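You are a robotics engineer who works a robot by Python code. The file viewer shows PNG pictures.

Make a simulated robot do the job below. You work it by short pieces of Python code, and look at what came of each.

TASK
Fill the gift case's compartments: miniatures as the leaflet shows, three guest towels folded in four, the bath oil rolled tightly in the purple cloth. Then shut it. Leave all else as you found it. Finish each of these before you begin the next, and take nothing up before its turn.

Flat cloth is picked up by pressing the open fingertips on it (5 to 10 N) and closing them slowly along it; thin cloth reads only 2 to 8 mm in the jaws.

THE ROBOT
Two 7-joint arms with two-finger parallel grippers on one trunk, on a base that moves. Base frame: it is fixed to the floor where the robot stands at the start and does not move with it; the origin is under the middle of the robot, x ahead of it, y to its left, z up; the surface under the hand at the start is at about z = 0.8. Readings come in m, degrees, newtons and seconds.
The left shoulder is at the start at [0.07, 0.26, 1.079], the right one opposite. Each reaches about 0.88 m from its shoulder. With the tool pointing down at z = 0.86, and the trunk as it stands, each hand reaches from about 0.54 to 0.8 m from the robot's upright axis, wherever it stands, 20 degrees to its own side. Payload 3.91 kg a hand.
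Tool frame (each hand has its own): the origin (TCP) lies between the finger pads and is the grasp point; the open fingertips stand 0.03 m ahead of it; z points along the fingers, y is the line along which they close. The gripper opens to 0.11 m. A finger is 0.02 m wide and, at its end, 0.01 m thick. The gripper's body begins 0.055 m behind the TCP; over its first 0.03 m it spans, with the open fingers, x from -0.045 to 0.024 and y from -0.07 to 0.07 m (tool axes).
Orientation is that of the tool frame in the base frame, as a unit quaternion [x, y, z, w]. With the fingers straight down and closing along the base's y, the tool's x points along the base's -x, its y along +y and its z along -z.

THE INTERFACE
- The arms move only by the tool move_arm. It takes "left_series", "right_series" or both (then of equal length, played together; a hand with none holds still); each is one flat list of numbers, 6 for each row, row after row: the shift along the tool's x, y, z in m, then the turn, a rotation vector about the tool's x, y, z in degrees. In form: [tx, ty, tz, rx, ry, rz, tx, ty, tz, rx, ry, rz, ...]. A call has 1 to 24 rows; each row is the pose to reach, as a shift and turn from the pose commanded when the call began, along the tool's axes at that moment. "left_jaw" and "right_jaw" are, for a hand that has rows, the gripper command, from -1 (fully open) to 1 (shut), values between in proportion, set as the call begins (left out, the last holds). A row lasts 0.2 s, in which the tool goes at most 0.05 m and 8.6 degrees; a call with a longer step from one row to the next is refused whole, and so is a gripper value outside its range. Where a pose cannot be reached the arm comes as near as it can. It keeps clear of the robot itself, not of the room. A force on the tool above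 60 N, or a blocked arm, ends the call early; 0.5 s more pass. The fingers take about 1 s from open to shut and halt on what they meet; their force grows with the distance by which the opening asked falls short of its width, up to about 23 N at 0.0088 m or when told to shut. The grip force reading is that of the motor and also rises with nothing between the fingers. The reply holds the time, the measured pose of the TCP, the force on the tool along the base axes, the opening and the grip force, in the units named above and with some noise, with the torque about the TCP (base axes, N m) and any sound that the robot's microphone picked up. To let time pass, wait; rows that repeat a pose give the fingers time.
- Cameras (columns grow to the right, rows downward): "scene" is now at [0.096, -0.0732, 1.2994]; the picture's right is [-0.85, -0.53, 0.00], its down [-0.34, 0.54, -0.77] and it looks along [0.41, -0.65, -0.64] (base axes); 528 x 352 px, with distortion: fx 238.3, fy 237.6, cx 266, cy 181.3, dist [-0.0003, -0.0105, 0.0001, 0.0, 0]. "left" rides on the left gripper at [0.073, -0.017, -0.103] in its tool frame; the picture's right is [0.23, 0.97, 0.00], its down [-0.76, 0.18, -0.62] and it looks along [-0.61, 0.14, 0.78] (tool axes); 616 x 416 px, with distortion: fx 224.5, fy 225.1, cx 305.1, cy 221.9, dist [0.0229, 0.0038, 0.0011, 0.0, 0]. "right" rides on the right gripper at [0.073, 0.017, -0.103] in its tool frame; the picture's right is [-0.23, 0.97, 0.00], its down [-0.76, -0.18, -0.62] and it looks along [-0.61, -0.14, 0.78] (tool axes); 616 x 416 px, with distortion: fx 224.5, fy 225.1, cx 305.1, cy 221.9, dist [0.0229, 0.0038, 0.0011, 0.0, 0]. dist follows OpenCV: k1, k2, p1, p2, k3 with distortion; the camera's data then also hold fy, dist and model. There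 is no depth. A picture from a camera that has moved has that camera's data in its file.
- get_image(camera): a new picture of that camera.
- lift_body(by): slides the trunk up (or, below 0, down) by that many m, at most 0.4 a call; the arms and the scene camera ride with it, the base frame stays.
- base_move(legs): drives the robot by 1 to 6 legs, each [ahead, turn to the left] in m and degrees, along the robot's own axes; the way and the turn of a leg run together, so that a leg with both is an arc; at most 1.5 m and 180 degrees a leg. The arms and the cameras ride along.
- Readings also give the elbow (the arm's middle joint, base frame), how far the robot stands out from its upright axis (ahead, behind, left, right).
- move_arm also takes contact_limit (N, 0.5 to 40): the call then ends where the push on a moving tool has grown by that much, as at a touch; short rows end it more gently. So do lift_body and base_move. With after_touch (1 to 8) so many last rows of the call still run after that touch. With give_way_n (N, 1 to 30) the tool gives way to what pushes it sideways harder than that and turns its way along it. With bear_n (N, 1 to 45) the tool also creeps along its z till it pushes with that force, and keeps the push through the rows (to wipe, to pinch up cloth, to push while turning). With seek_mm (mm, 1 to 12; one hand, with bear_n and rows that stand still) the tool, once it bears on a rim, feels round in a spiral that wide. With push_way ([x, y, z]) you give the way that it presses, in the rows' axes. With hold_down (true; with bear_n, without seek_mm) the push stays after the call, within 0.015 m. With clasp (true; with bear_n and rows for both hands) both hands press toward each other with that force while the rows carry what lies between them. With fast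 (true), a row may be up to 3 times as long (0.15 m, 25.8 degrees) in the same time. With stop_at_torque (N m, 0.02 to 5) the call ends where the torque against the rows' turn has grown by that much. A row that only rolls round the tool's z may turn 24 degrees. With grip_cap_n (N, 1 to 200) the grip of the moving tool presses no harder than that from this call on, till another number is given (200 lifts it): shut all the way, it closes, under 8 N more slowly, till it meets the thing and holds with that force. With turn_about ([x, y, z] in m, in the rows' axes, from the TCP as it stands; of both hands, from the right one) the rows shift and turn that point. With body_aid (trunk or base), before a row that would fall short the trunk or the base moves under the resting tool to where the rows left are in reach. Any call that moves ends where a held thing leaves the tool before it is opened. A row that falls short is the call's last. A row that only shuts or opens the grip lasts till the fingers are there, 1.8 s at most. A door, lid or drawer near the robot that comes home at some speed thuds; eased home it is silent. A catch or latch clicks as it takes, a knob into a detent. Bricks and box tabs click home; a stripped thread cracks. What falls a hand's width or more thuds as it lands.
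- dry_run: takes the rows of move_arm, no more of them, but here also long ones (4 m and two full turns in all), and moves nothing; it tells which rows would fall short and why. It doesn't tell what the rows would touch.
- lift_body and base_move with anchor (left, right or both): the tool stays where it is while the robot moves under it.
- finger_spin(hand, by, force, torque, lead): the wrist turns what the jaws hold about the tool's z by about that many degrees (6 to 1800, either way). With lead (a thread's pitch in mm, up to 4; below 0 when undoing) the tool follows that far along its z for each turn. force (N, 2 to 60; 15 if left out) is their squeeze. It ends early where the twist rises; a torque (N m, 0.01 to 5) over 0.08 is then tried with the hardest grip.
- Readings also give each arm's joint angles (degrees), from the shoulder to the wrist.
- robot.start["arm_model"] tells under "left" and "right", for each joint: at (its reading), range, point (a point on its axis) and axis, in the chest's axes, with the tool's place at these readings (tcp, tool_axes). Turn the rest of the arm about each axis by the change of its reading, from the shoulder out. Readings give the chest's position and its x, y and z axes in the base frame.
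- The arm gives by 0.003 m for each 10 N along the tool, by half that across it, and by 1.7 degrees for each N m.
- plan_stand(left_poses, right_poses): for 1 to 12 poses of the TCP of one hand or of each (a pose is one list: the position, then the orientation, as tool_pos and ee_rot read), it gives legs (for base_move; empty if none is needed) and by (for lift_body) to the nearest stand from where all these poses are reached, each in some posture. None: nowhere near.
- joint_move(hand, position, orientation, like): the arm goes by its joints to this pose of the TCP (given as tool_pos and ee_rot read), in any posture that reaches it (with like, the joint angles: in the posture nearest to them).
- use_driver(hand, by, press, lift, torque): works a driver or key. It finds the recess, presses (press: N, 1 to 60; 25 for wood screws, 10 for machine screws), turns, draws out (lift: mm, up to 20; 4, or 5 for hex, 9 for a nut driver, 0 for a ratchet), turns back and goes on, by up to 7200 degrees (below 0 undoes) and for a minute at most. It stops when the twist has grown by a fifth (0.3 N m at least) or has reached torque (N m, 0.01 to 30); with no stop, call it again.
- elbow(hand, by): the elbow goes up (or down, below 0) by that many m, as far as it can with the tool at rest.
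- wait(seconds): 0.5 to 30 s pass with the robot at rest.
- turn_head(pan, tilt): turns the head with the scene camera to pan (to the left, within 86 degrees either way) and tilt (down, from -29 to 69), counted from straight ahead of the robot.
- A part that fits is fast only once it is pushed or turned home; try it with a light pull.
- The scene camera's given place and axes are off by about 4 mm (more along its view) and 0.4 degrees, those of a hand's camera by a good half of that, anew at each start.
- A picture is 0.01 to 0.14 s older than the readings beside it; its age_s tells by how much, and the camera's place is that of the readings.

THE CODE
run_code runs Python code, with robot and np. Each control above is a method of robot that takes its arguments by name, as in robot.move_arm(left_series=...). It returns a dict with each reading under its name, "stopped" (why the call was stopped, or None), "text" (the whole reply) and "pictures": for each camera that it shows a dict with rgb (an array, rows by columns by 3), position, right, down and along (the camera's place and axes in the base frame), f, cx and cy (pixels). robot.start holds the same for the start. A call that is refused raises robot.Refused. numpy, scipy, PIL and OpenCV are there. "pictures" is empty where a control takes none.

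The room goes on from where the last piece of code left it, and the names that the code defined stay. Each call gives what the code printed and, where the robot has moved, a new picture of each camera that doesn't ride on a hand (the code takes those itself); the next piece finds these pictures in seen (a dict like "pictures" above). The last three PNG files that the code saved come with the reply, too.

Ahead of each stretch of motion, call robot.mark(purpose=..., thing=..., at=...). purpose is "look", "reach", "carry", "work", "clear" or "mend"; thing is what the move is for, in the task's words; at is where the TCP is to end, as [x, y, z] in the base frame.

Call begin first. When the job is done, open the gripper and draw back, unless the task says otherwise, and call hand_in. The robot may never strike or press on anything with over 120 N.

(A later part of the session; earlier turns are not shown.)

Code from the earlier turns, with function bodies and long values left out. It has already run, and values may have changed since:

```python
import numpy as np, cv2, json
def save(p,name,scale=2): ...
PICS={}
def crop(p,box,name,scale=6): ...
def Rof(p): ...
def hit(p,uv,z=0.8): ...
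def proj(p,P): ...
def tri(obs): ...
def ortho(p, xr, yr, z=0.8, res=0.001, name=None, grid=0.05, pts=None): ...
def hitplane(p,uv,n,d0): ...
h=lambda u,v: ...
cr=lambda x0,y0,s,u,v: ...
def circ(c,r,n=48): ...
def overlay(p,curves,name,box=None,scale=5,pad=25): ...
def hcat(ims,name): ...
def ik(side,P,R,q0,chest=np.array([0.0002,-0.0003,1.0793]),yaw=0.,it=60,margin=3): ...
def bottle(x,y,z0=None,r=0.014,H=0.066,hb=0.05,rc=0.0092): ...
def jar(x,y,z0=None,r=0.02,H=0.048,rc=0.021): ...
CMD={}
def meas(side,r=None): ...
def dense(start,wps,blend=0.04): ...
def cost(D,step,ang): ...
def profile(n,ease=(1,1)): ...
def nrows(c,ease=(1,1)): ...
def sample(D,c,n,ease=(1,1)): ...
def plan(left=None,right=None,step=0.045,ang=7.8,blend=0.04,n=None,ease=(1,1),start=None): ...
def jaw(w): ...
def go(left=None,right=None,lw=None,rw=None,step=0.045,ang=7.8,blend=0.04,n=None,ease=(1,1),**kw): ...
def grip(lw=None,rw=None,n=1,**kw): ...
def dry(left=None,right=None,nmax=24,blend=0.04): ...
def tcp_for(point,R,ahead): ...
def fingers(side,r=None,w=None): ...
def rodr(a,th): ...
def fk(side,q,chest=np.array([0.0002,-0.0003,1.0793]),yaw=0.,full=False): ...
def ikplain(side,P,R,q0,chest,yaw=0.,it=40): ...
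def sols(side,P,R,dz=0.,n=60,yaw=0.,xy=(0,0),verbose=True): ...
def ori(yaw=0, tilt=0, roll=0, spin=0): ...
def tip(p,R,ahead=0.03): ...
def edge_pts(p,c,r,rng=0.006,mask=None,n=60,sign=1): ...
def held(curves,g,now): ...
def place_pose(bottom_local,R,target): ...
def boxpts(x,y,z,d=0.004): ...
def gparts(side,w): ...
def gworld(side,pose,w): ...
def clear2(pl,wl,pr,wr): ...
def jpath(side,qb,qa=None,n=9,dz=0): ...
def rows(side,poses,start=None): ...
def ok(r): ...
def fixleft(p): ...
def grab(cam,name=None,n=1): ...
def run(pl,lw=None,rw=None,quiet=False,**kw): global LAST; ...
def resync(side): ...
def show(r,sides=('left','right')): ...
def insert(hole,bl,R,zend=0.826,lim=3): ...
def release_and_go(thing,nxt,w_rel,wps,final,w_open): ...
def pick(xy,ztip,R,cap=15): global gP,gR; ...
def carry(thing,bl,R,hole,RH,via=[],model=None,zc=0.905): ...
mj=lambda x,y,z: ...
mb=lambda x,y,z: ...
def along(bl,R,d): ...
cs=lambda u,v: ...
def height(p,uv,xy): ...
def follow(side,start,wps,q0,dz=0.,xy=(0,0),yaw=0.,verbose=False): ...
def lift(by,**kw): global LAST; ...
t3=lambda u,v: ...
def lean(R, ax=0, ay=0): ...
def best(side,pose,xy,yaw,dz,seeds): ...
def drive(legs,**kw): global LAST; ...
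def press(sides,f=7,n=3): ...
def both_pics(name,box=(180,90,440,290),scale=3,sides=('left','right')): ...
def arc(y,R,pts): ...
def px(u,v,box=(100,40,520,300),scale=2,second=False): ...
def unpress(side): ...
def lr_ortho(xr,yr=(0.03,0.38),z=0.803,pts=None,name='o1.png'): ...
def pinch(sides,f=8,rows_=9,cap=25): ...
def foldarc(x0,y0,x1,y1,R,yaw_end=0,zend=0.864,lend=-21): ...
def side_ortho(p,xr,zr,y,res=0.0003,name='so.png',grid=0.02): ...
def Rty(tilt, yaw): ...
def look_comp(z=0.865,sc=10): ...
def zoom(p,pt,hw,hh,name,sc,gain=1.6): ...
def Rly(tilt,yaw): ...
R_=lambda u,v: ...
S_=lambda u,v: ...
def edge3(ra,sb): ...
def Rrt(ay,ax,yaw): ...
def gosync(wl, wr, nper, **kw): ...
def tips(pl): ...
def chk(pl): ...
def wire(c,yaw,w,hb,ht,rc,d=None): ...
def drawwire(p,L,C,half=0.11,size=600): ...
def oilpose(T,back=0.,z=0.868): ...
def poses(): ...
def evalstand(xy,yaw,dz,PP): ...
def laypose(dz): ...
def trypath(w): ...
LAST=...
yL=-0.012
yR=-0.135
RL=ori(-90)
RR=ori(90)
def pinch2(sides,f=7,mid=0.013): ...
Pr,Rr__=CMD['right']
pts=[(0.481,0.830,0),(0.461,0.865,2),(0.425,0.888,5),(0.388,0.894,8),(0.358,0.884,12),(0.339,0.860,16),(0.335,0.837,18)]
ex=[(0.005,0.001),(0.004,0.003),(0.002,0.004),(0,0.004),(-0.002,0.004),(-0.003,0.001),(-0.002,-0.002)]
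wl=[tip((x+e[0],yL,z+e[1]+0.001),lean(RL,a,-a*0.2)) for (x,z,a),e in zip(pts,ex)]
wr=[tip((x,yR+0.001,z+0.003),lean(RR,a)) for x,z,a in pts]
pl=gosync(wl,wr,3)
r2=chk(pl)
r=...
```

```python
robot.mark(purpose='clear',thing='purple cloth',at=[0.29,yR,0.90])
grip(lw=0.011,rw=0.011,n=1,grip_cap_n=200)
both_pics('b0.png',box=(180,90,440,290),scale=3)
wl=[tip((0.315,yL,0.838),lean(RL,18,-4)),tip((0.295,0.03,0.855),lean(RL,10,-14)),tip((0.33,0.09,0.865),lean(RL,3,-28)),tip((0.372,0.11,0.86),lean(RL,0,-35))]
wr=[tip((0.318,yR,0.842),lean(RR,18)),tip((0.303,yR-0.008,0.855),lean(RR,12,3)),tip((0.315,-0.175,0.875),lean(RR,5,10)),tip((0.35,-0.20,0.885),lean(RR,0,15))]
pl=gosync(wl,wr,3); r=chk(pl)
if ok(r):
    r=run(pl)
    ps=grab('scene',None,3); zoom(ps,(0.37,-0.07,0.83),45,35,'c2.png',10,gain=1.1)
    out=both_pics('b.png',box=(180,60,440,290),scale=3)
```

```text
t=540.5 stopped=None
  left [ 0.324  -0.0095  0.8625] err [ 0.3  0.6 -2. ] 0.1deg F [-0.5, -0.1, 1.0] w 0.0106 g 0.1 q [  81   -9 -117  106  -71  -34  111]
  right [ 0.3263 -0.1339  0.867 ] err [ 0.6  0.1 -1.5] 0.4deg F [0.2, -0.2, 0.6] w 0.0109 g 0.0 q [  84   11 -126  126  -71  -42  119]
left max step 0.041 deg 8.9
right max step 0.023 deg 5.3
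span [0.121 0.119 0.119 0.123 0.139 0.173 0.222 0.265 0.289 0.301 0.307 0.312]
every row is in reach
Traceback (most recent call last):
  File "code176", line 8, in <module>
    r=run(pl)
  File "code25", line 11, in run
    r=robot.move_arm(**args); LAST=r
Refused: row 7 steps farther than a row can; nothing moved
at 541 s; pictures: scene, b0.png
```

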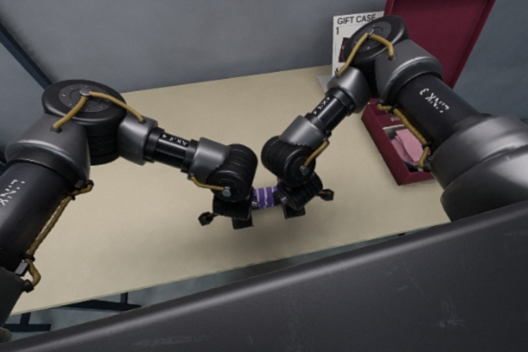

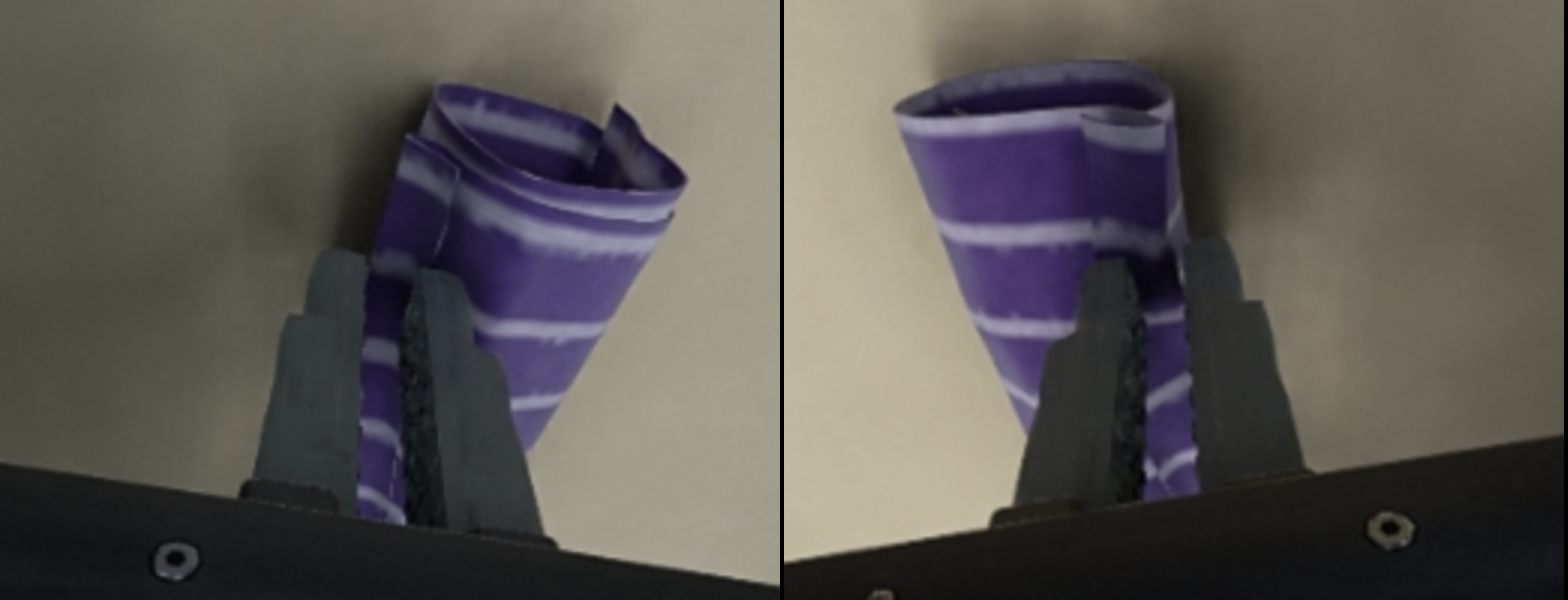

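```python
import inspect, time
print(CMD)
pl=gosync(wl,wr,4)
print(chk(pl))
print(LAST['text'])
```

```text
{'left': (array([ 0.3237, -0.0101,  0.8645]), array([[ 0.0194,  0.9511,  0.3084],
       [ 0.998 ,  0.    , -0.0628],
       [-0.0597,  0.309 , -0.9492]])), 'right': (array([ 0.3257, -0.134 ,  0.8685]), array([[-0.    , -0.9511,  0.309 ],
       [-1.    ,  0.    ,  0.    ],
       [-0.    , -0.309 , -0.9511]]))}
left max step 0.031 deg 6.8
right max step 0.018 deg 4.0
span [0.121 0.12  0.119 0.119 0.121 0.129 0.146 0.173 0.21  0.246 0.273 0.289 0.299 0.305 0.309 0.312]
every row is in reach
{'stopped': None, 'text': 'every row is in reach', 'every row is in reach': '', 'pictures': {}}
time: 540.5
left_tool_pos: [0.324, -0.0095, 0.8625]
left_ee_rot: [0.701, 0.695, 0.089, 0.133]
left_contact_force: [-0.5, -0.1, 1.0]
left_mean force: [-0.43, -0.55, 1.01]
left_moment: [0.02, 0.01, 0.02]
left_gripper_width: 0.0106
left_grasp_force: 0.1
left_joint angles: [80.9, -8.7, -117.3, 106.2, -70.7, -33.8, 111.4]
left_elbow: [0.353, 0.193, 1.212]
right_tool_pos: [0.3263, -0.1339, 0.867]
right_ee_rot: [-0.698, 0.698, -0.111, 0.114]
right_contact_force: [0.2, -0.2, 0.6]
right_mean force: [0.2, 0.14, 0.63]
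right_moment: [0.05, 0.08, 0.02]
right_gripper_width: 0.0109
right_grasp_force: 0.0
right_joint angles: [84.4, 11.1, -126.0, 126.0, -71.0, -42.0, 118.9]
right_elbow: [0.391, -0.289, 1.23]
left joints allow a turn about the tool's z of: [290.0, -60.0]
right joints allow a turn about the tool's z of: [0.0, 0.0]
trunk travel left (down, up): [-0.794, 0.146]
robot x, y, heading: [-0.0659, -0.006, 3.3]
stands out: [0.52, 0.28, 0.32, 0.39]
chest position: [-0.0691, -0.0079, 1.2845]
chest axes: [[0.9982, 0.0596, -0.0001], [-0.0596, 0.9982, 0.0001], [0.0001, -0.0001, 1.0]]
head pan, tilt: [-14.9, 60.0]
at 541 s; pictures: scene
```

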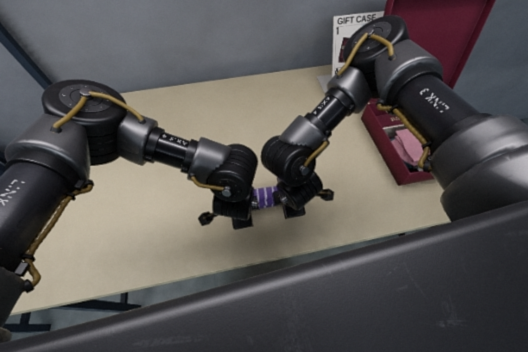

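```python
for w in wl: print(np.round(w[0]+w[1][:,2]*0.03,3), np.round(w[1][:,2],2))
for w in wr: print(np.round(w[0]+w[1][:,2]*0.03,3), np.round(w[1][:,2],2))
robot.mark(purpose='clear',thing='purple cloth roll',at=[float(v) for v in wr[-1][0]])
r=run(pl)
pL=grab('left','rl_L'); pR=grab('right','rl_R')
save(pL,'a.png',2); save(pR,'b.png',2)
```

```text
[ 0.315 -0.012  0.838] [ 0.31 -0.07 -0.95]
[0.295 0.03  0.855] [ 0.17 -0.24 -0.96]
[0.33  0.09  0.865] [ 0.05 -0.47 -0.88]
[0.372 0.11  0.86 ] [ 0.   -0.57 -0.82]
[ 0.318 -0.135  0.842] [ 0.31  0.   -0.95]
[ 0.303 -0.143  0.855] [ 0.21  0.05 -0.98]
[ 0.315 -0.175  0.875] [ 0.09  0.17 -0.98]
[ 0.35  -0.2    0.885] [ 0.    0.26 -0.97]
t=541.4 stopped=stopped in row 3 (left hand): the arm was blocked (arm near the other arm); the commanded pose is now the measured one
  left [ 0.3239 -0.0098  0.8626] err [0. 0. 0.] 0.0deg F [-1.2, 0.4, 0.7] w 0.0106 g 0.1 q [  81   -9 -117  106  -71  -34  111]
  right [ 0.3252 -0.1342  0.8663] err [0. 0. 0.] 0.0deg F [0.4, -0.3, 1.0] w 0.0109 g 0.0 q [  84   11 -126  126  -71  -42  119]
  > stops so far: 1
at 541 s; pictures: scene, a.png, b.png
```

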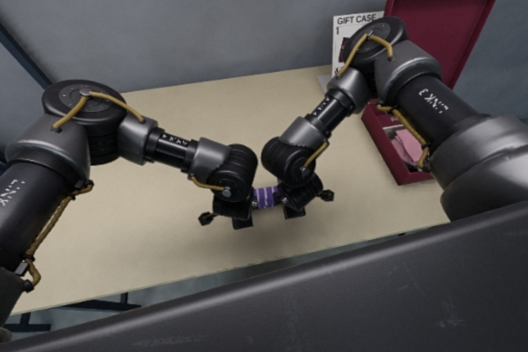

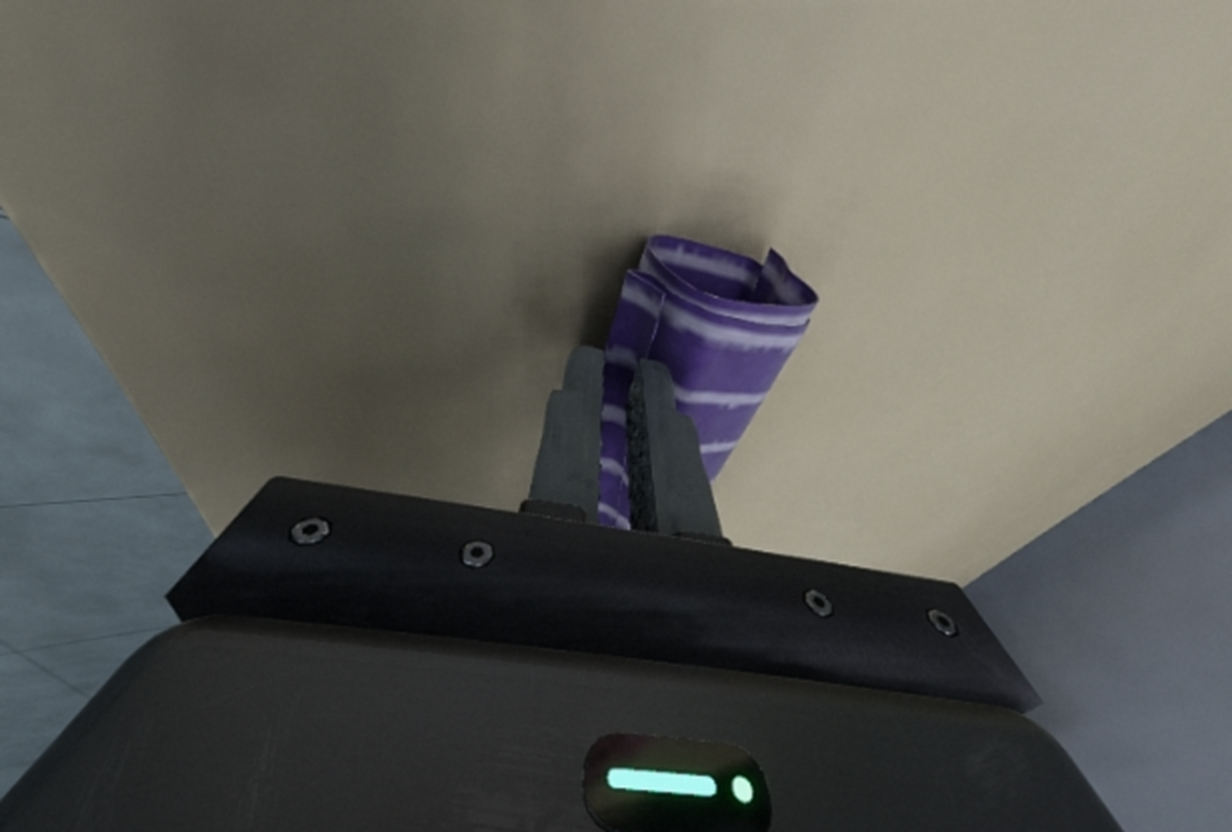

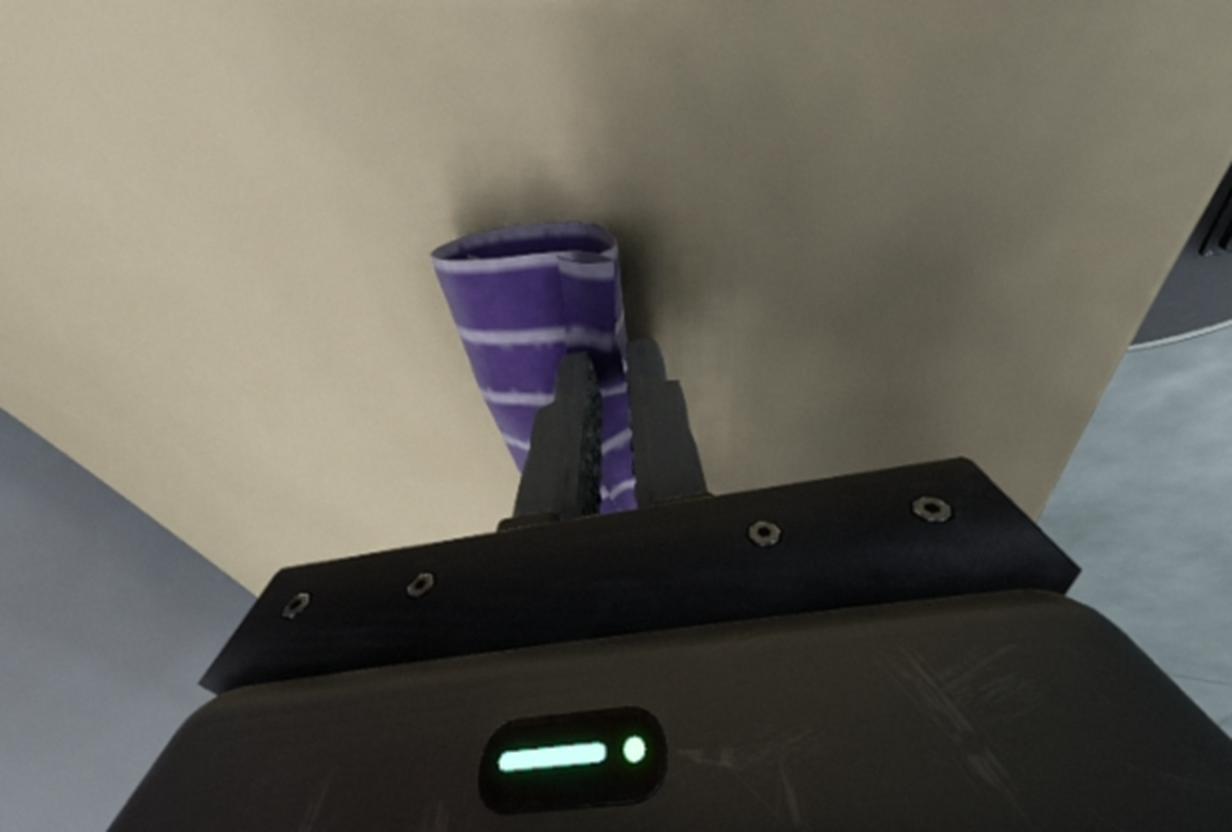

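```python
print(CMD['left'][0],CMD['right'][0])
wl2=[tip(np.array([0.316,-0.004,0.838]),lean(RL,18,-9))]+wl[1:]
wr2=[tip(np.array([0.319,-0.138,0.842]),lean(RR,18,3))]+[tip(np.array([0.303,-0.148,0.855]),lean(RR,12,6))]+wr[2:]
for w in wl2+wr2: print(np.round(w[0]+w[1][:,2]*0.03,3), np.round(w[1][:,2],2))
pl=gosync(wl2,wr2,4)
chk(pl)
```

```text
[ 0.3239 -0.0098  0.8626] [ 0.3252 -0.1342  0.8663]
[ 0.316 -0.004  0.838] [ 0.31 -0.16 -0.94]
[0.295 0.03  0.855] [ 0.17 -0.24 -0.96]
[0.33  0.09  0.865] [ 0.05 -0.47 -0.88]
[0.372 0.11  0.86 ] [ 0.   -0.57 -0.82]
[ 0.319 -0.138  0.842] [ 0.31  0.05 -0.95]
[ 0.303 -0.148  0.855] [ 0.21  0.1  -0.97]
[ 0.315 -0.175  0.875] [ 0.09  0.17 -0.98]
[ 0.35  -0.2    0.885] [ 0.    0.26 -0.97]
left max step 0.031 deg 6.2
right max step 0.016 deg 3.3
span [0.123 0.124 0.126 0.128 0.132 0.14  0.154 0.178 0.212 0.247 0.273 0.289 0.298 0.304 0.309 0.312]
every row is in reach
at 541 s; pictures: scene
```

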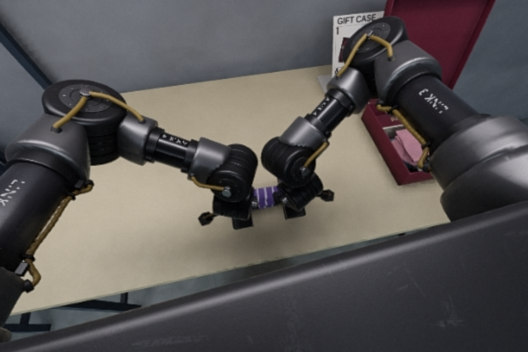

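```python
robot.mark(purpose='clear',thing='purple cloth roll',at=[float(v) for v in wr2[-1][0]])
r=run(pl)
pL=grab('left','rl_L'); pR=grab('right','rl_R')
save(pL,'a.png',2); save(pR,'b.png',2)
```

```text
t=545.0 stopped=None
  left [0.3726 0.1272 0.8848] err [ 0.6 -0.   0.2] 0.1deg F [-0.9, -0.2, 0.7] w 0.0109 g 0.1 q [  75   37 -107  107  -37   -2   59]
  right [ 0.3502 -0.208   0.9136] err [ 0.2 -0.2 -0.4] 0.2deg F [0.3, 0.1, -0.1] w 0.0109 g 0.1 q [  88   44 -115  123  -53  -12   76]
  > stops so far: 1
at 545 s; pictures: scene, a.png, b.png
```

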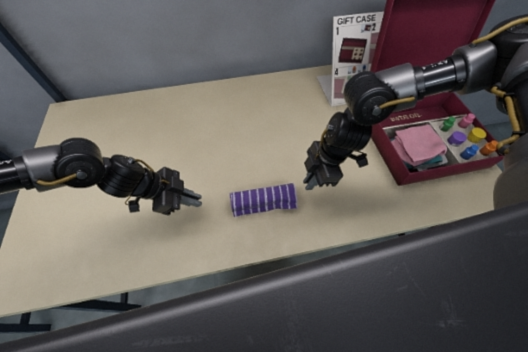

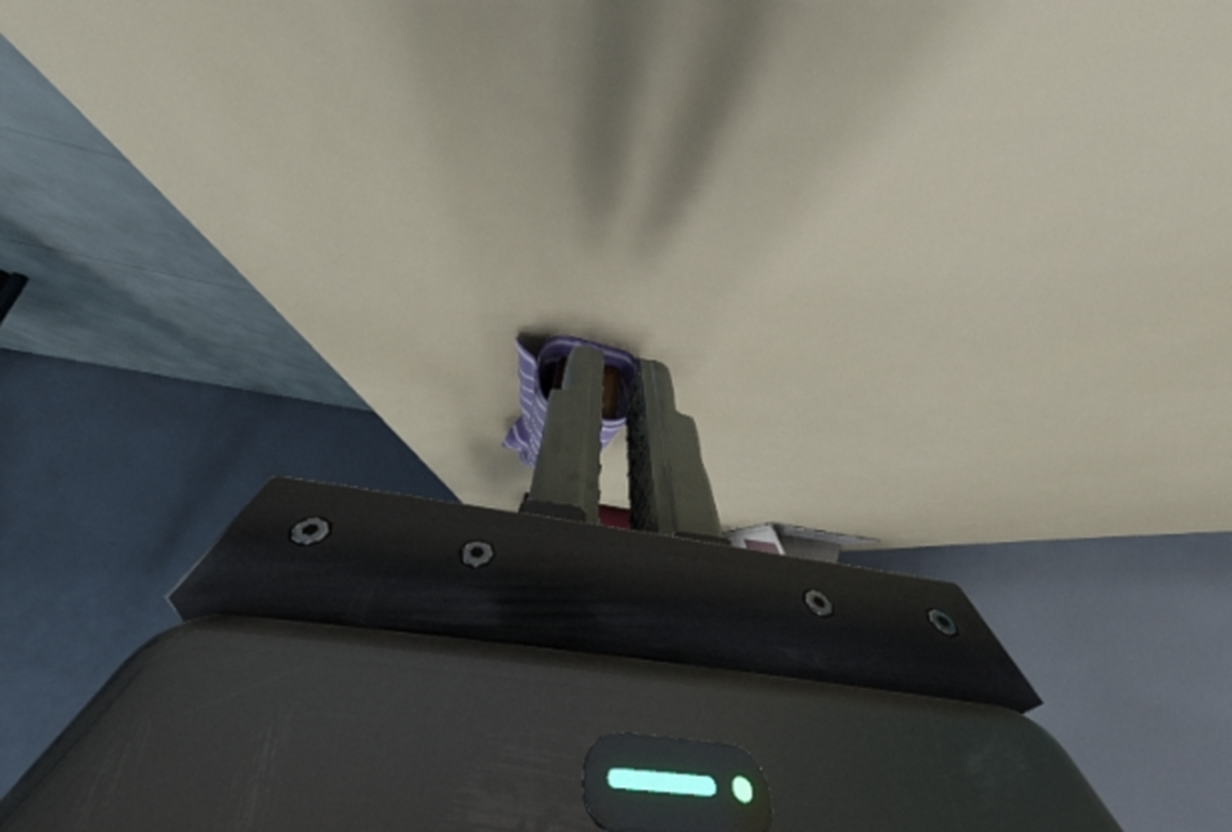

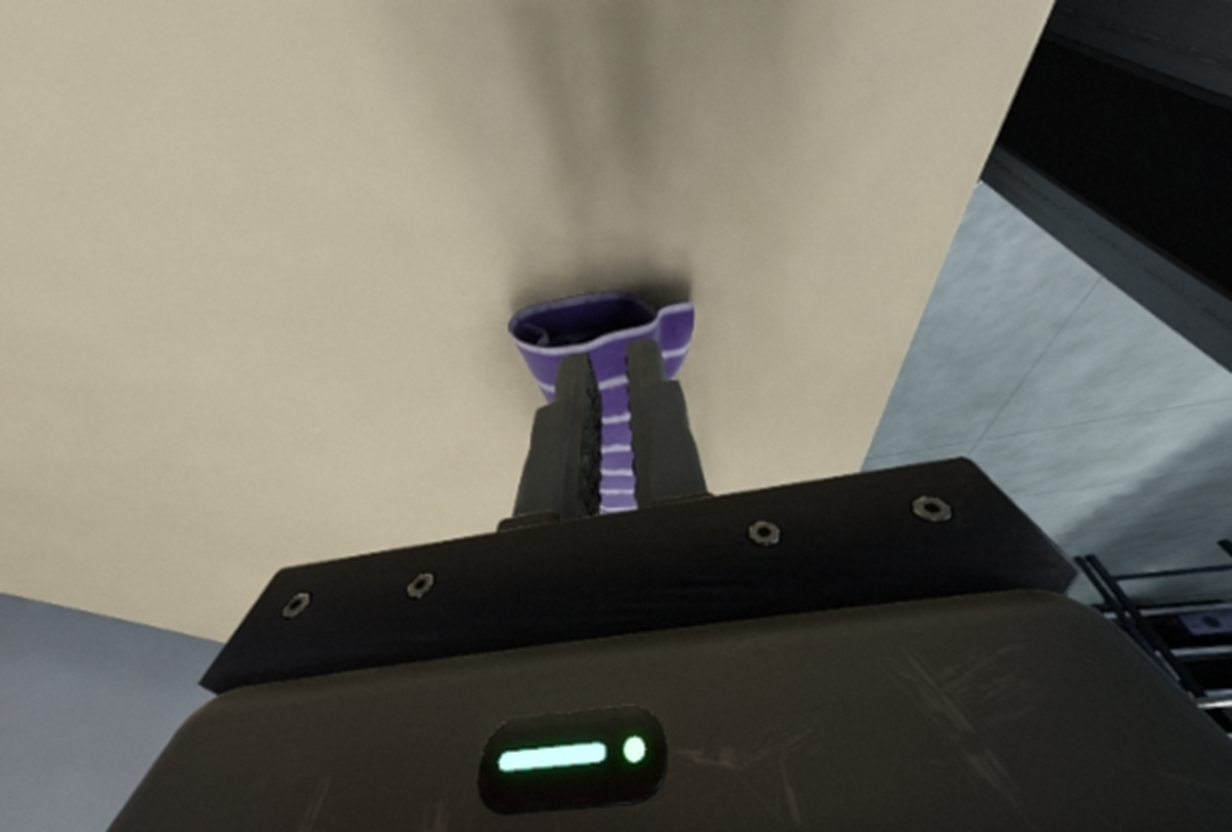

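```python
robot.mark(purpose='look',thing='purple cloth roll',at=[float(v) for v in CMD['right'][0]])
r=grip(lw=0.085,rw=0.085,n=1)
pL=grab('left','rl_L',3); pR=grab('right','rl_R',3); pS=grab('scene','rl_S',3)
side_ortho(pL,(0.30,0.42),(0.79,0.87),0.024,res=0.00015,name='a.png',grid=0.01)
side_ortho(pR,(0.30,0.42),(0.79,0.87),-0.175,res=0.00015,name='b.png',grid=0.01)
zoom(pS,np.array([0.36,-0.075,0.82]),50,35,'c.png',10,1.3)
```

```text
t=546.2 stopped=None
  left [0.3725 0.1272 0.8843] err [ 0.5 -0.  -0.3] 0.2deg F [-1.1, -0.3, 0.4] w 0.0851 g 0.0 q [  75   37 -107  107  -37   -2   59]
  right [ 0.3508 -0.2079  0.9133] err [ 0.8 -0.1 -0.7] 0.2deg F [0.4, 0.4, -0.2] w 0.0848 g 0.1 q [  88   44 -115  123  -53  -12   76]
  > stops so far: 1
at 546 s; pictures: scene, a.png, b.png, c.png
```

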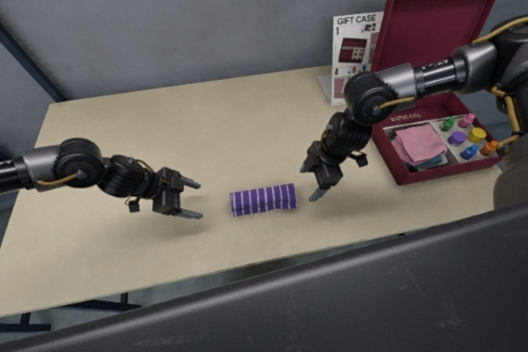

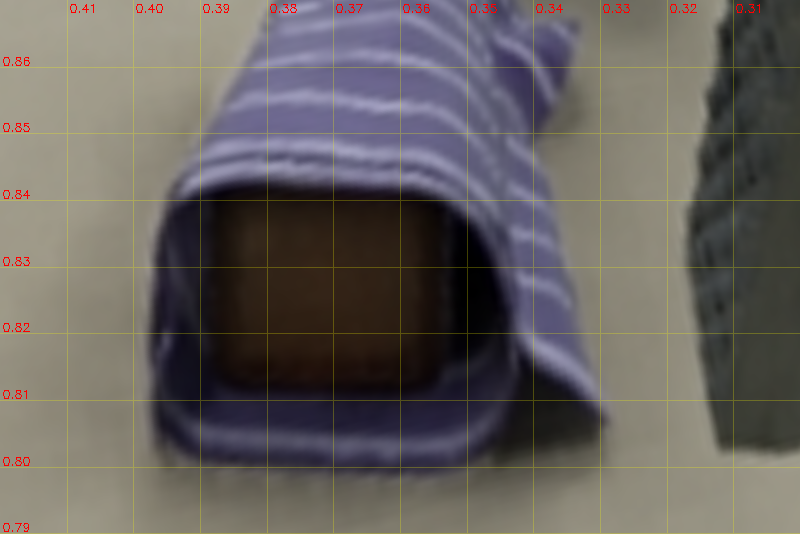

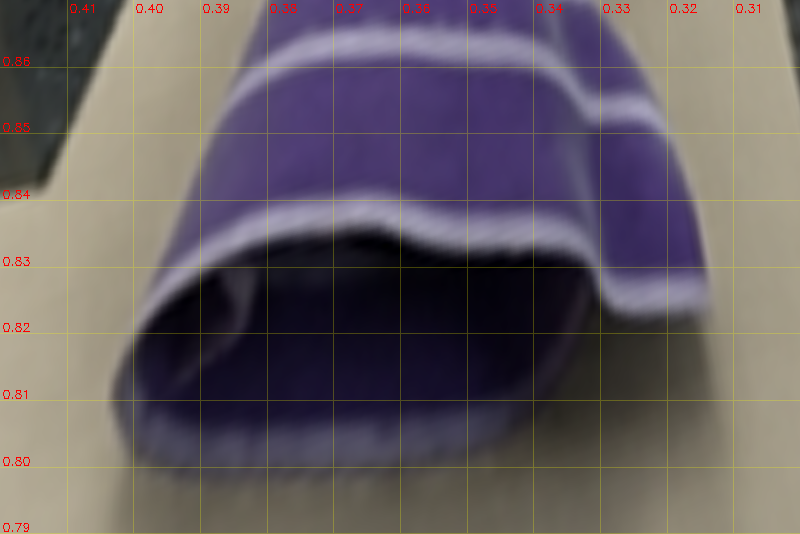

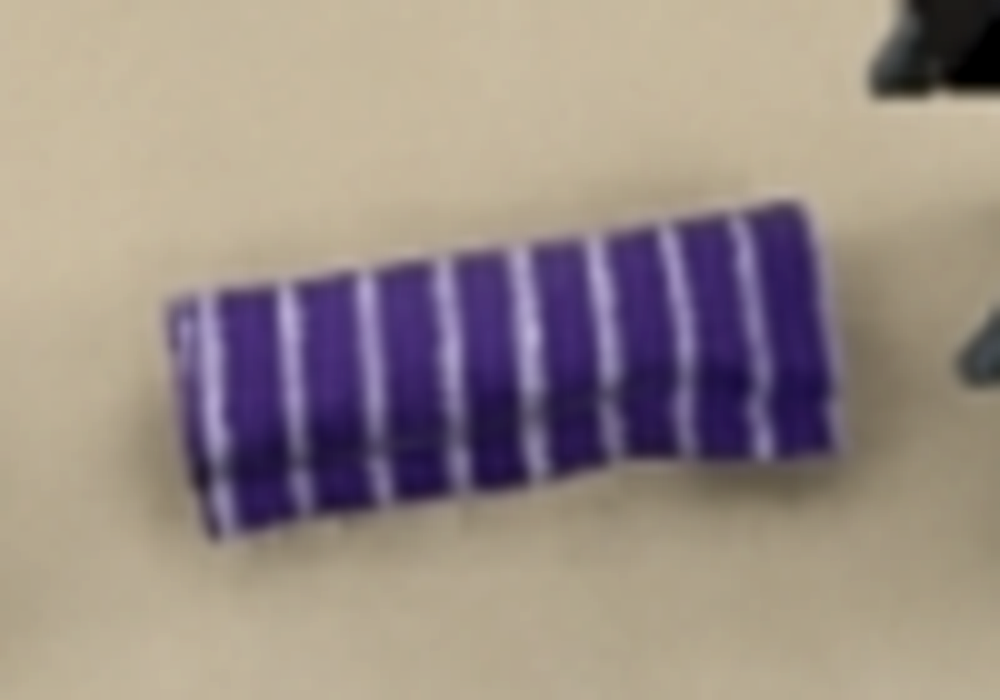

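```python
print(list(PICS.keys()))
p=PICS['s_lid']; print(p['position'],p['along'])
save(p,'a.png',3)
```

```text
['s0', 'l0', 'r0', 's1', 's2', 'r1', 's3', 'r2', 'r3', 'r4', 'r5', 'l1', 'l2', 'r6', 'l3', 'r7', 'r8', 'l4', 's4', 'r9', 'r10', 'r11', 's5', 'r12', 'r13', 'r14', 'r15', 's6', 's7', 'r16', 's8', 'r17', 'l17', 'r18', 'r19', 'r20', 'r21', 'pk1', 'pk0', 'pk2', 'pk3', 'pk4', 'sc_now', 'pk_mid', 'pk_side', 's_pk_case', 'r_pk_case', 's_pk_tilt', 'r_pk_tilt', 's_pk_tilt2', 'r_pk_tilt2', 'r_pk_in', 's_pk_in', 'r_hang', 's_hang', 'pk_mid2', 'r_pk_done', 's_pk_done', 'r_oil', 's_lid', 'l_A1', 'r_A1', 'rl_L', 'rl_R', 'rl_S']
[ 0.0499 -0.0243  1.4813] [ 0.5717 -0.2284 -0.788 ]
at 546 s; pictures: a.png
```

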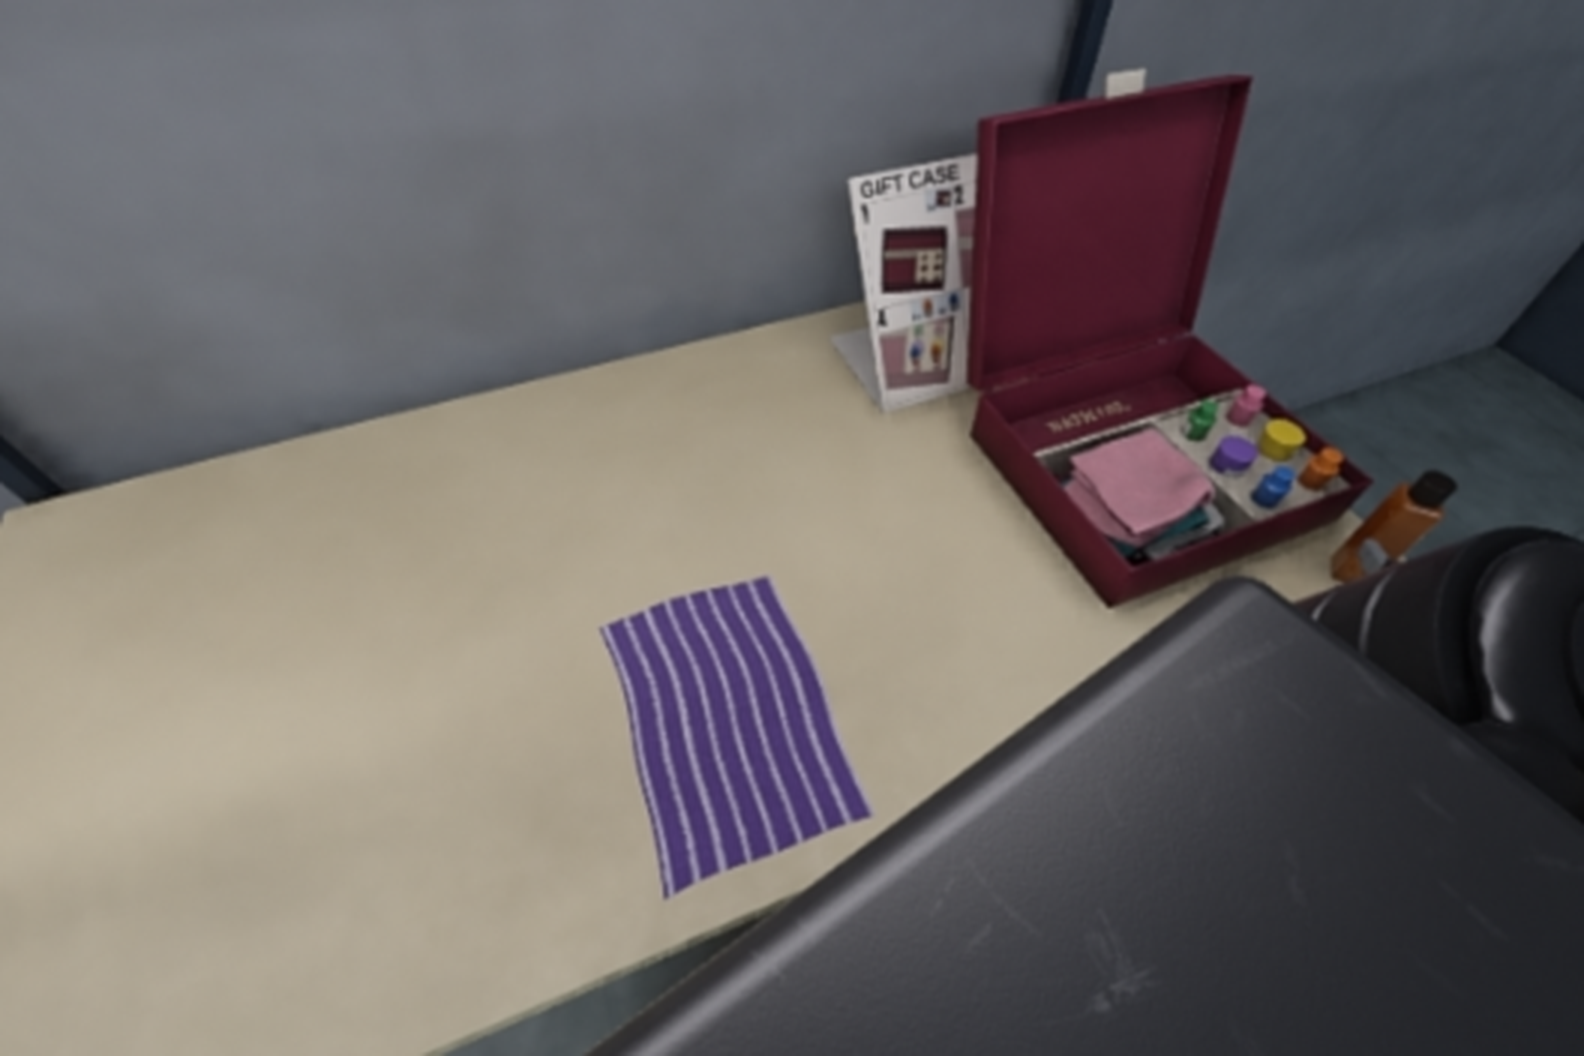

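```python
from PIL import Image, ImageDraw
T=np.array([0.75,-0.69,1.18])
ims=[]
for k,p in PICS.items():
    uv=np.array(proj(p,T)).ravel()
    d=np.dot(T-np.array(p['position']),p['along'])
    H,W=p['rgb'].shape[:2]
    if d>0 and -10<uv[0]<W+10 and -10<uv[1]<H+10:
        print(k,np.round(p['position'],3),np.round(uv,0),round(d,2))
        im=Image.fromarray(p['rgb']).resize((528,352)); ImageDraw.Draw(im).text((3,3),k,fill=(255,255,0)); ims.append(im)
n=len(ims); cols=3; rows=(n+cols-1)//cols
M=Image.new('RGB',(528*cols,352*rows))
for i,im in enumerate(ims): M.paste(im,((i%cols)*528,(i//cols)*352))
M.save('a.png')
```

```text
s0 [ 0.096 -0.073  1.299] [194.  33.] 0.74
s3 [ 0.11  -0.06   1.296] [264.  18.] 0.75
s4 [ 0.11  -0.06   1.296] [264.  18.] 0.75
s5 [ 0.11  -0.06   1.295] [264.  18.] 0.75
s6 [ 0.11  -0.06   1.495] [264.  82.] 0.88
s_pk_case [ 0.05  -0.025  1.48 ] [373.  24.] 0.79
s_pk_tilt [ 0.05  -0.025  1.479] [373.  24.] 0.79
s_pk_tilt2 [ 0.05  -0.025  1.48 ] [373.  24.] 0.79
s_pk_in [ 0.05  -0.025  1.48 ] [373.  24.] 0.79
s_pk_done [ 0.05  -0.025  1.481] [374.  25.] 0.79
s_lid [ 0.05  -0.024  1.481] [374.  25.] 0.79
rl_L [0.355 0.246 0.924] [352. 370.] 0.87
at 546 s; pictures: a.png
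```

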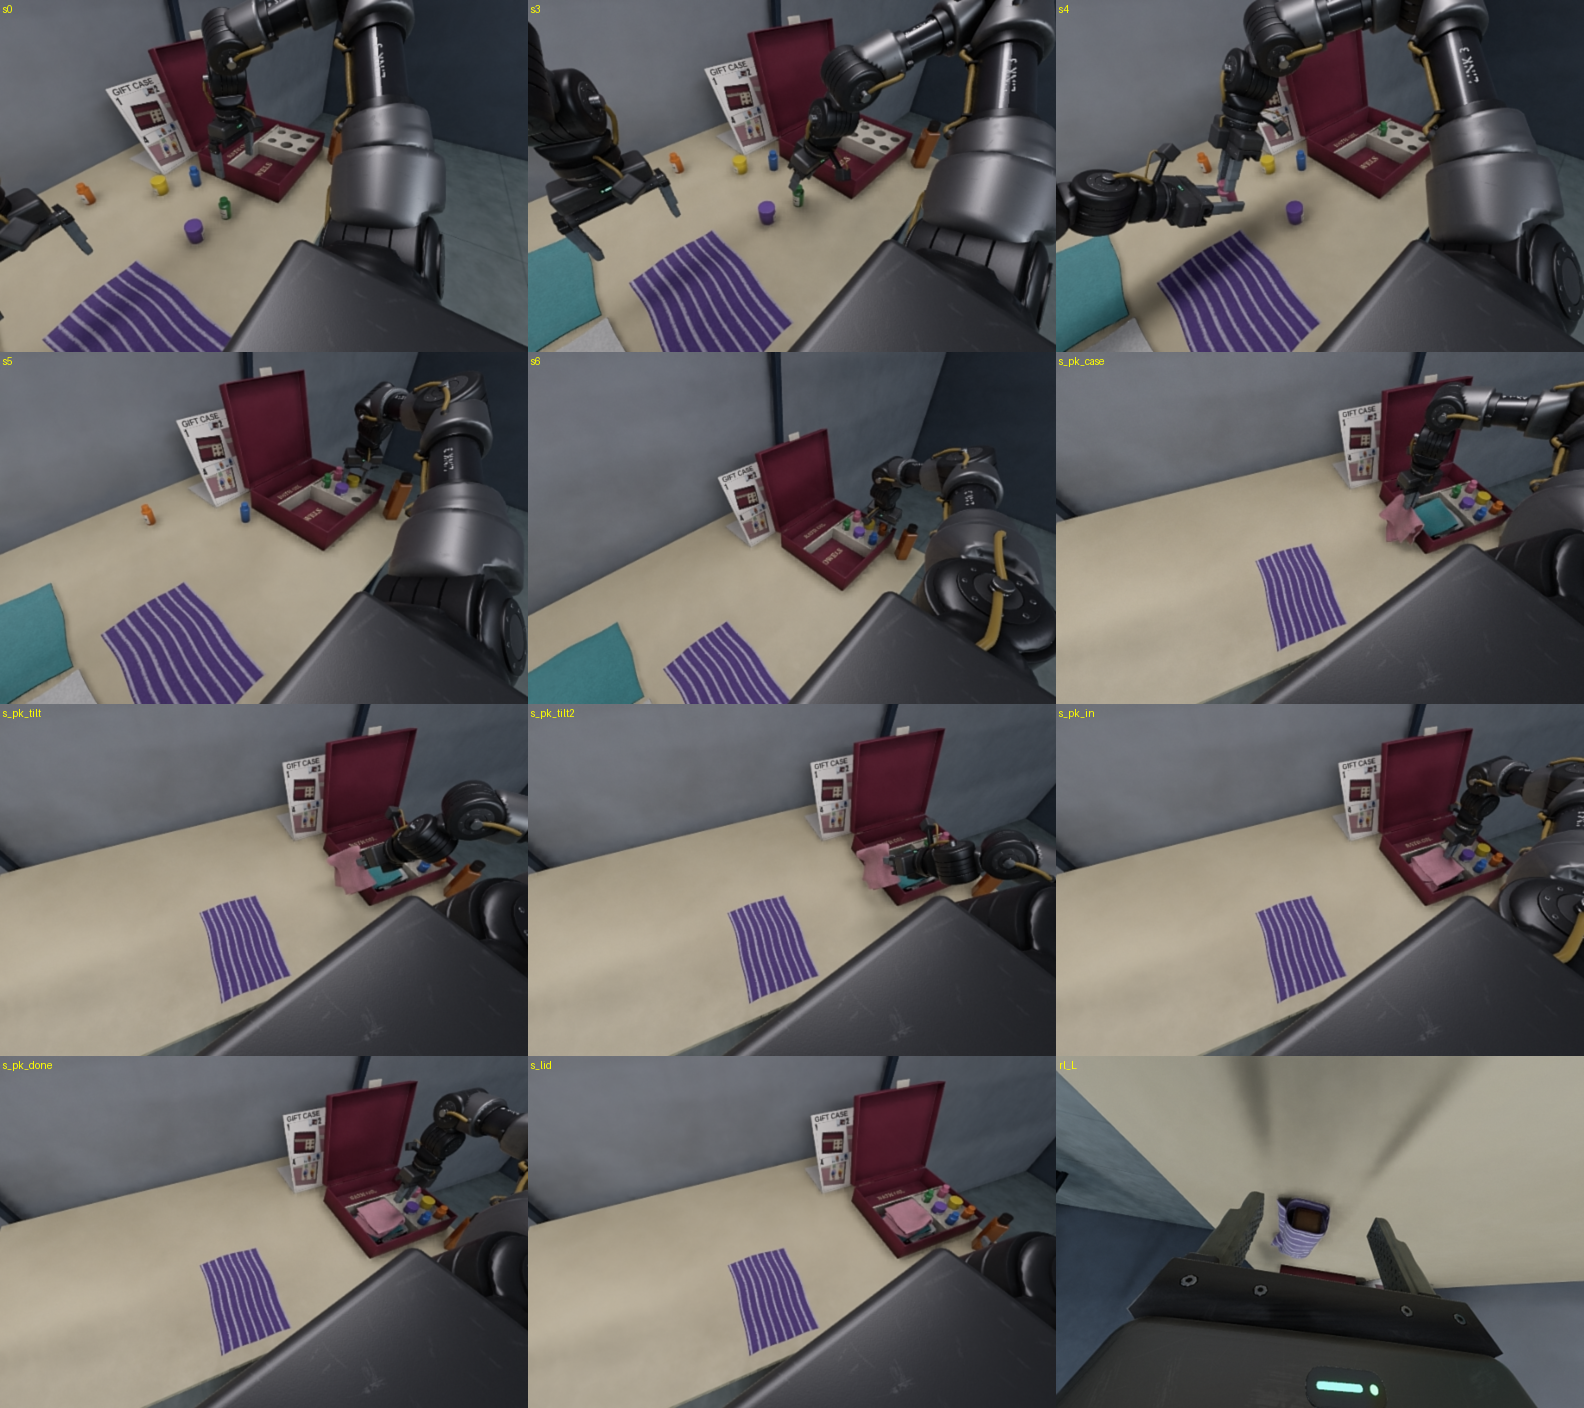

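```python
p=PICS['s_lid']; 
crop(p,(315,15,425,145),'a.png',10)
p=PICS['s5']; crop(p,(205,8,335,160),'b.png',9)
p=PICS['s6']; crop(p,(215,70,335,195),'c.png',10)
```

```text
at 546 s; pictures: a.png, b.png, c.png
```

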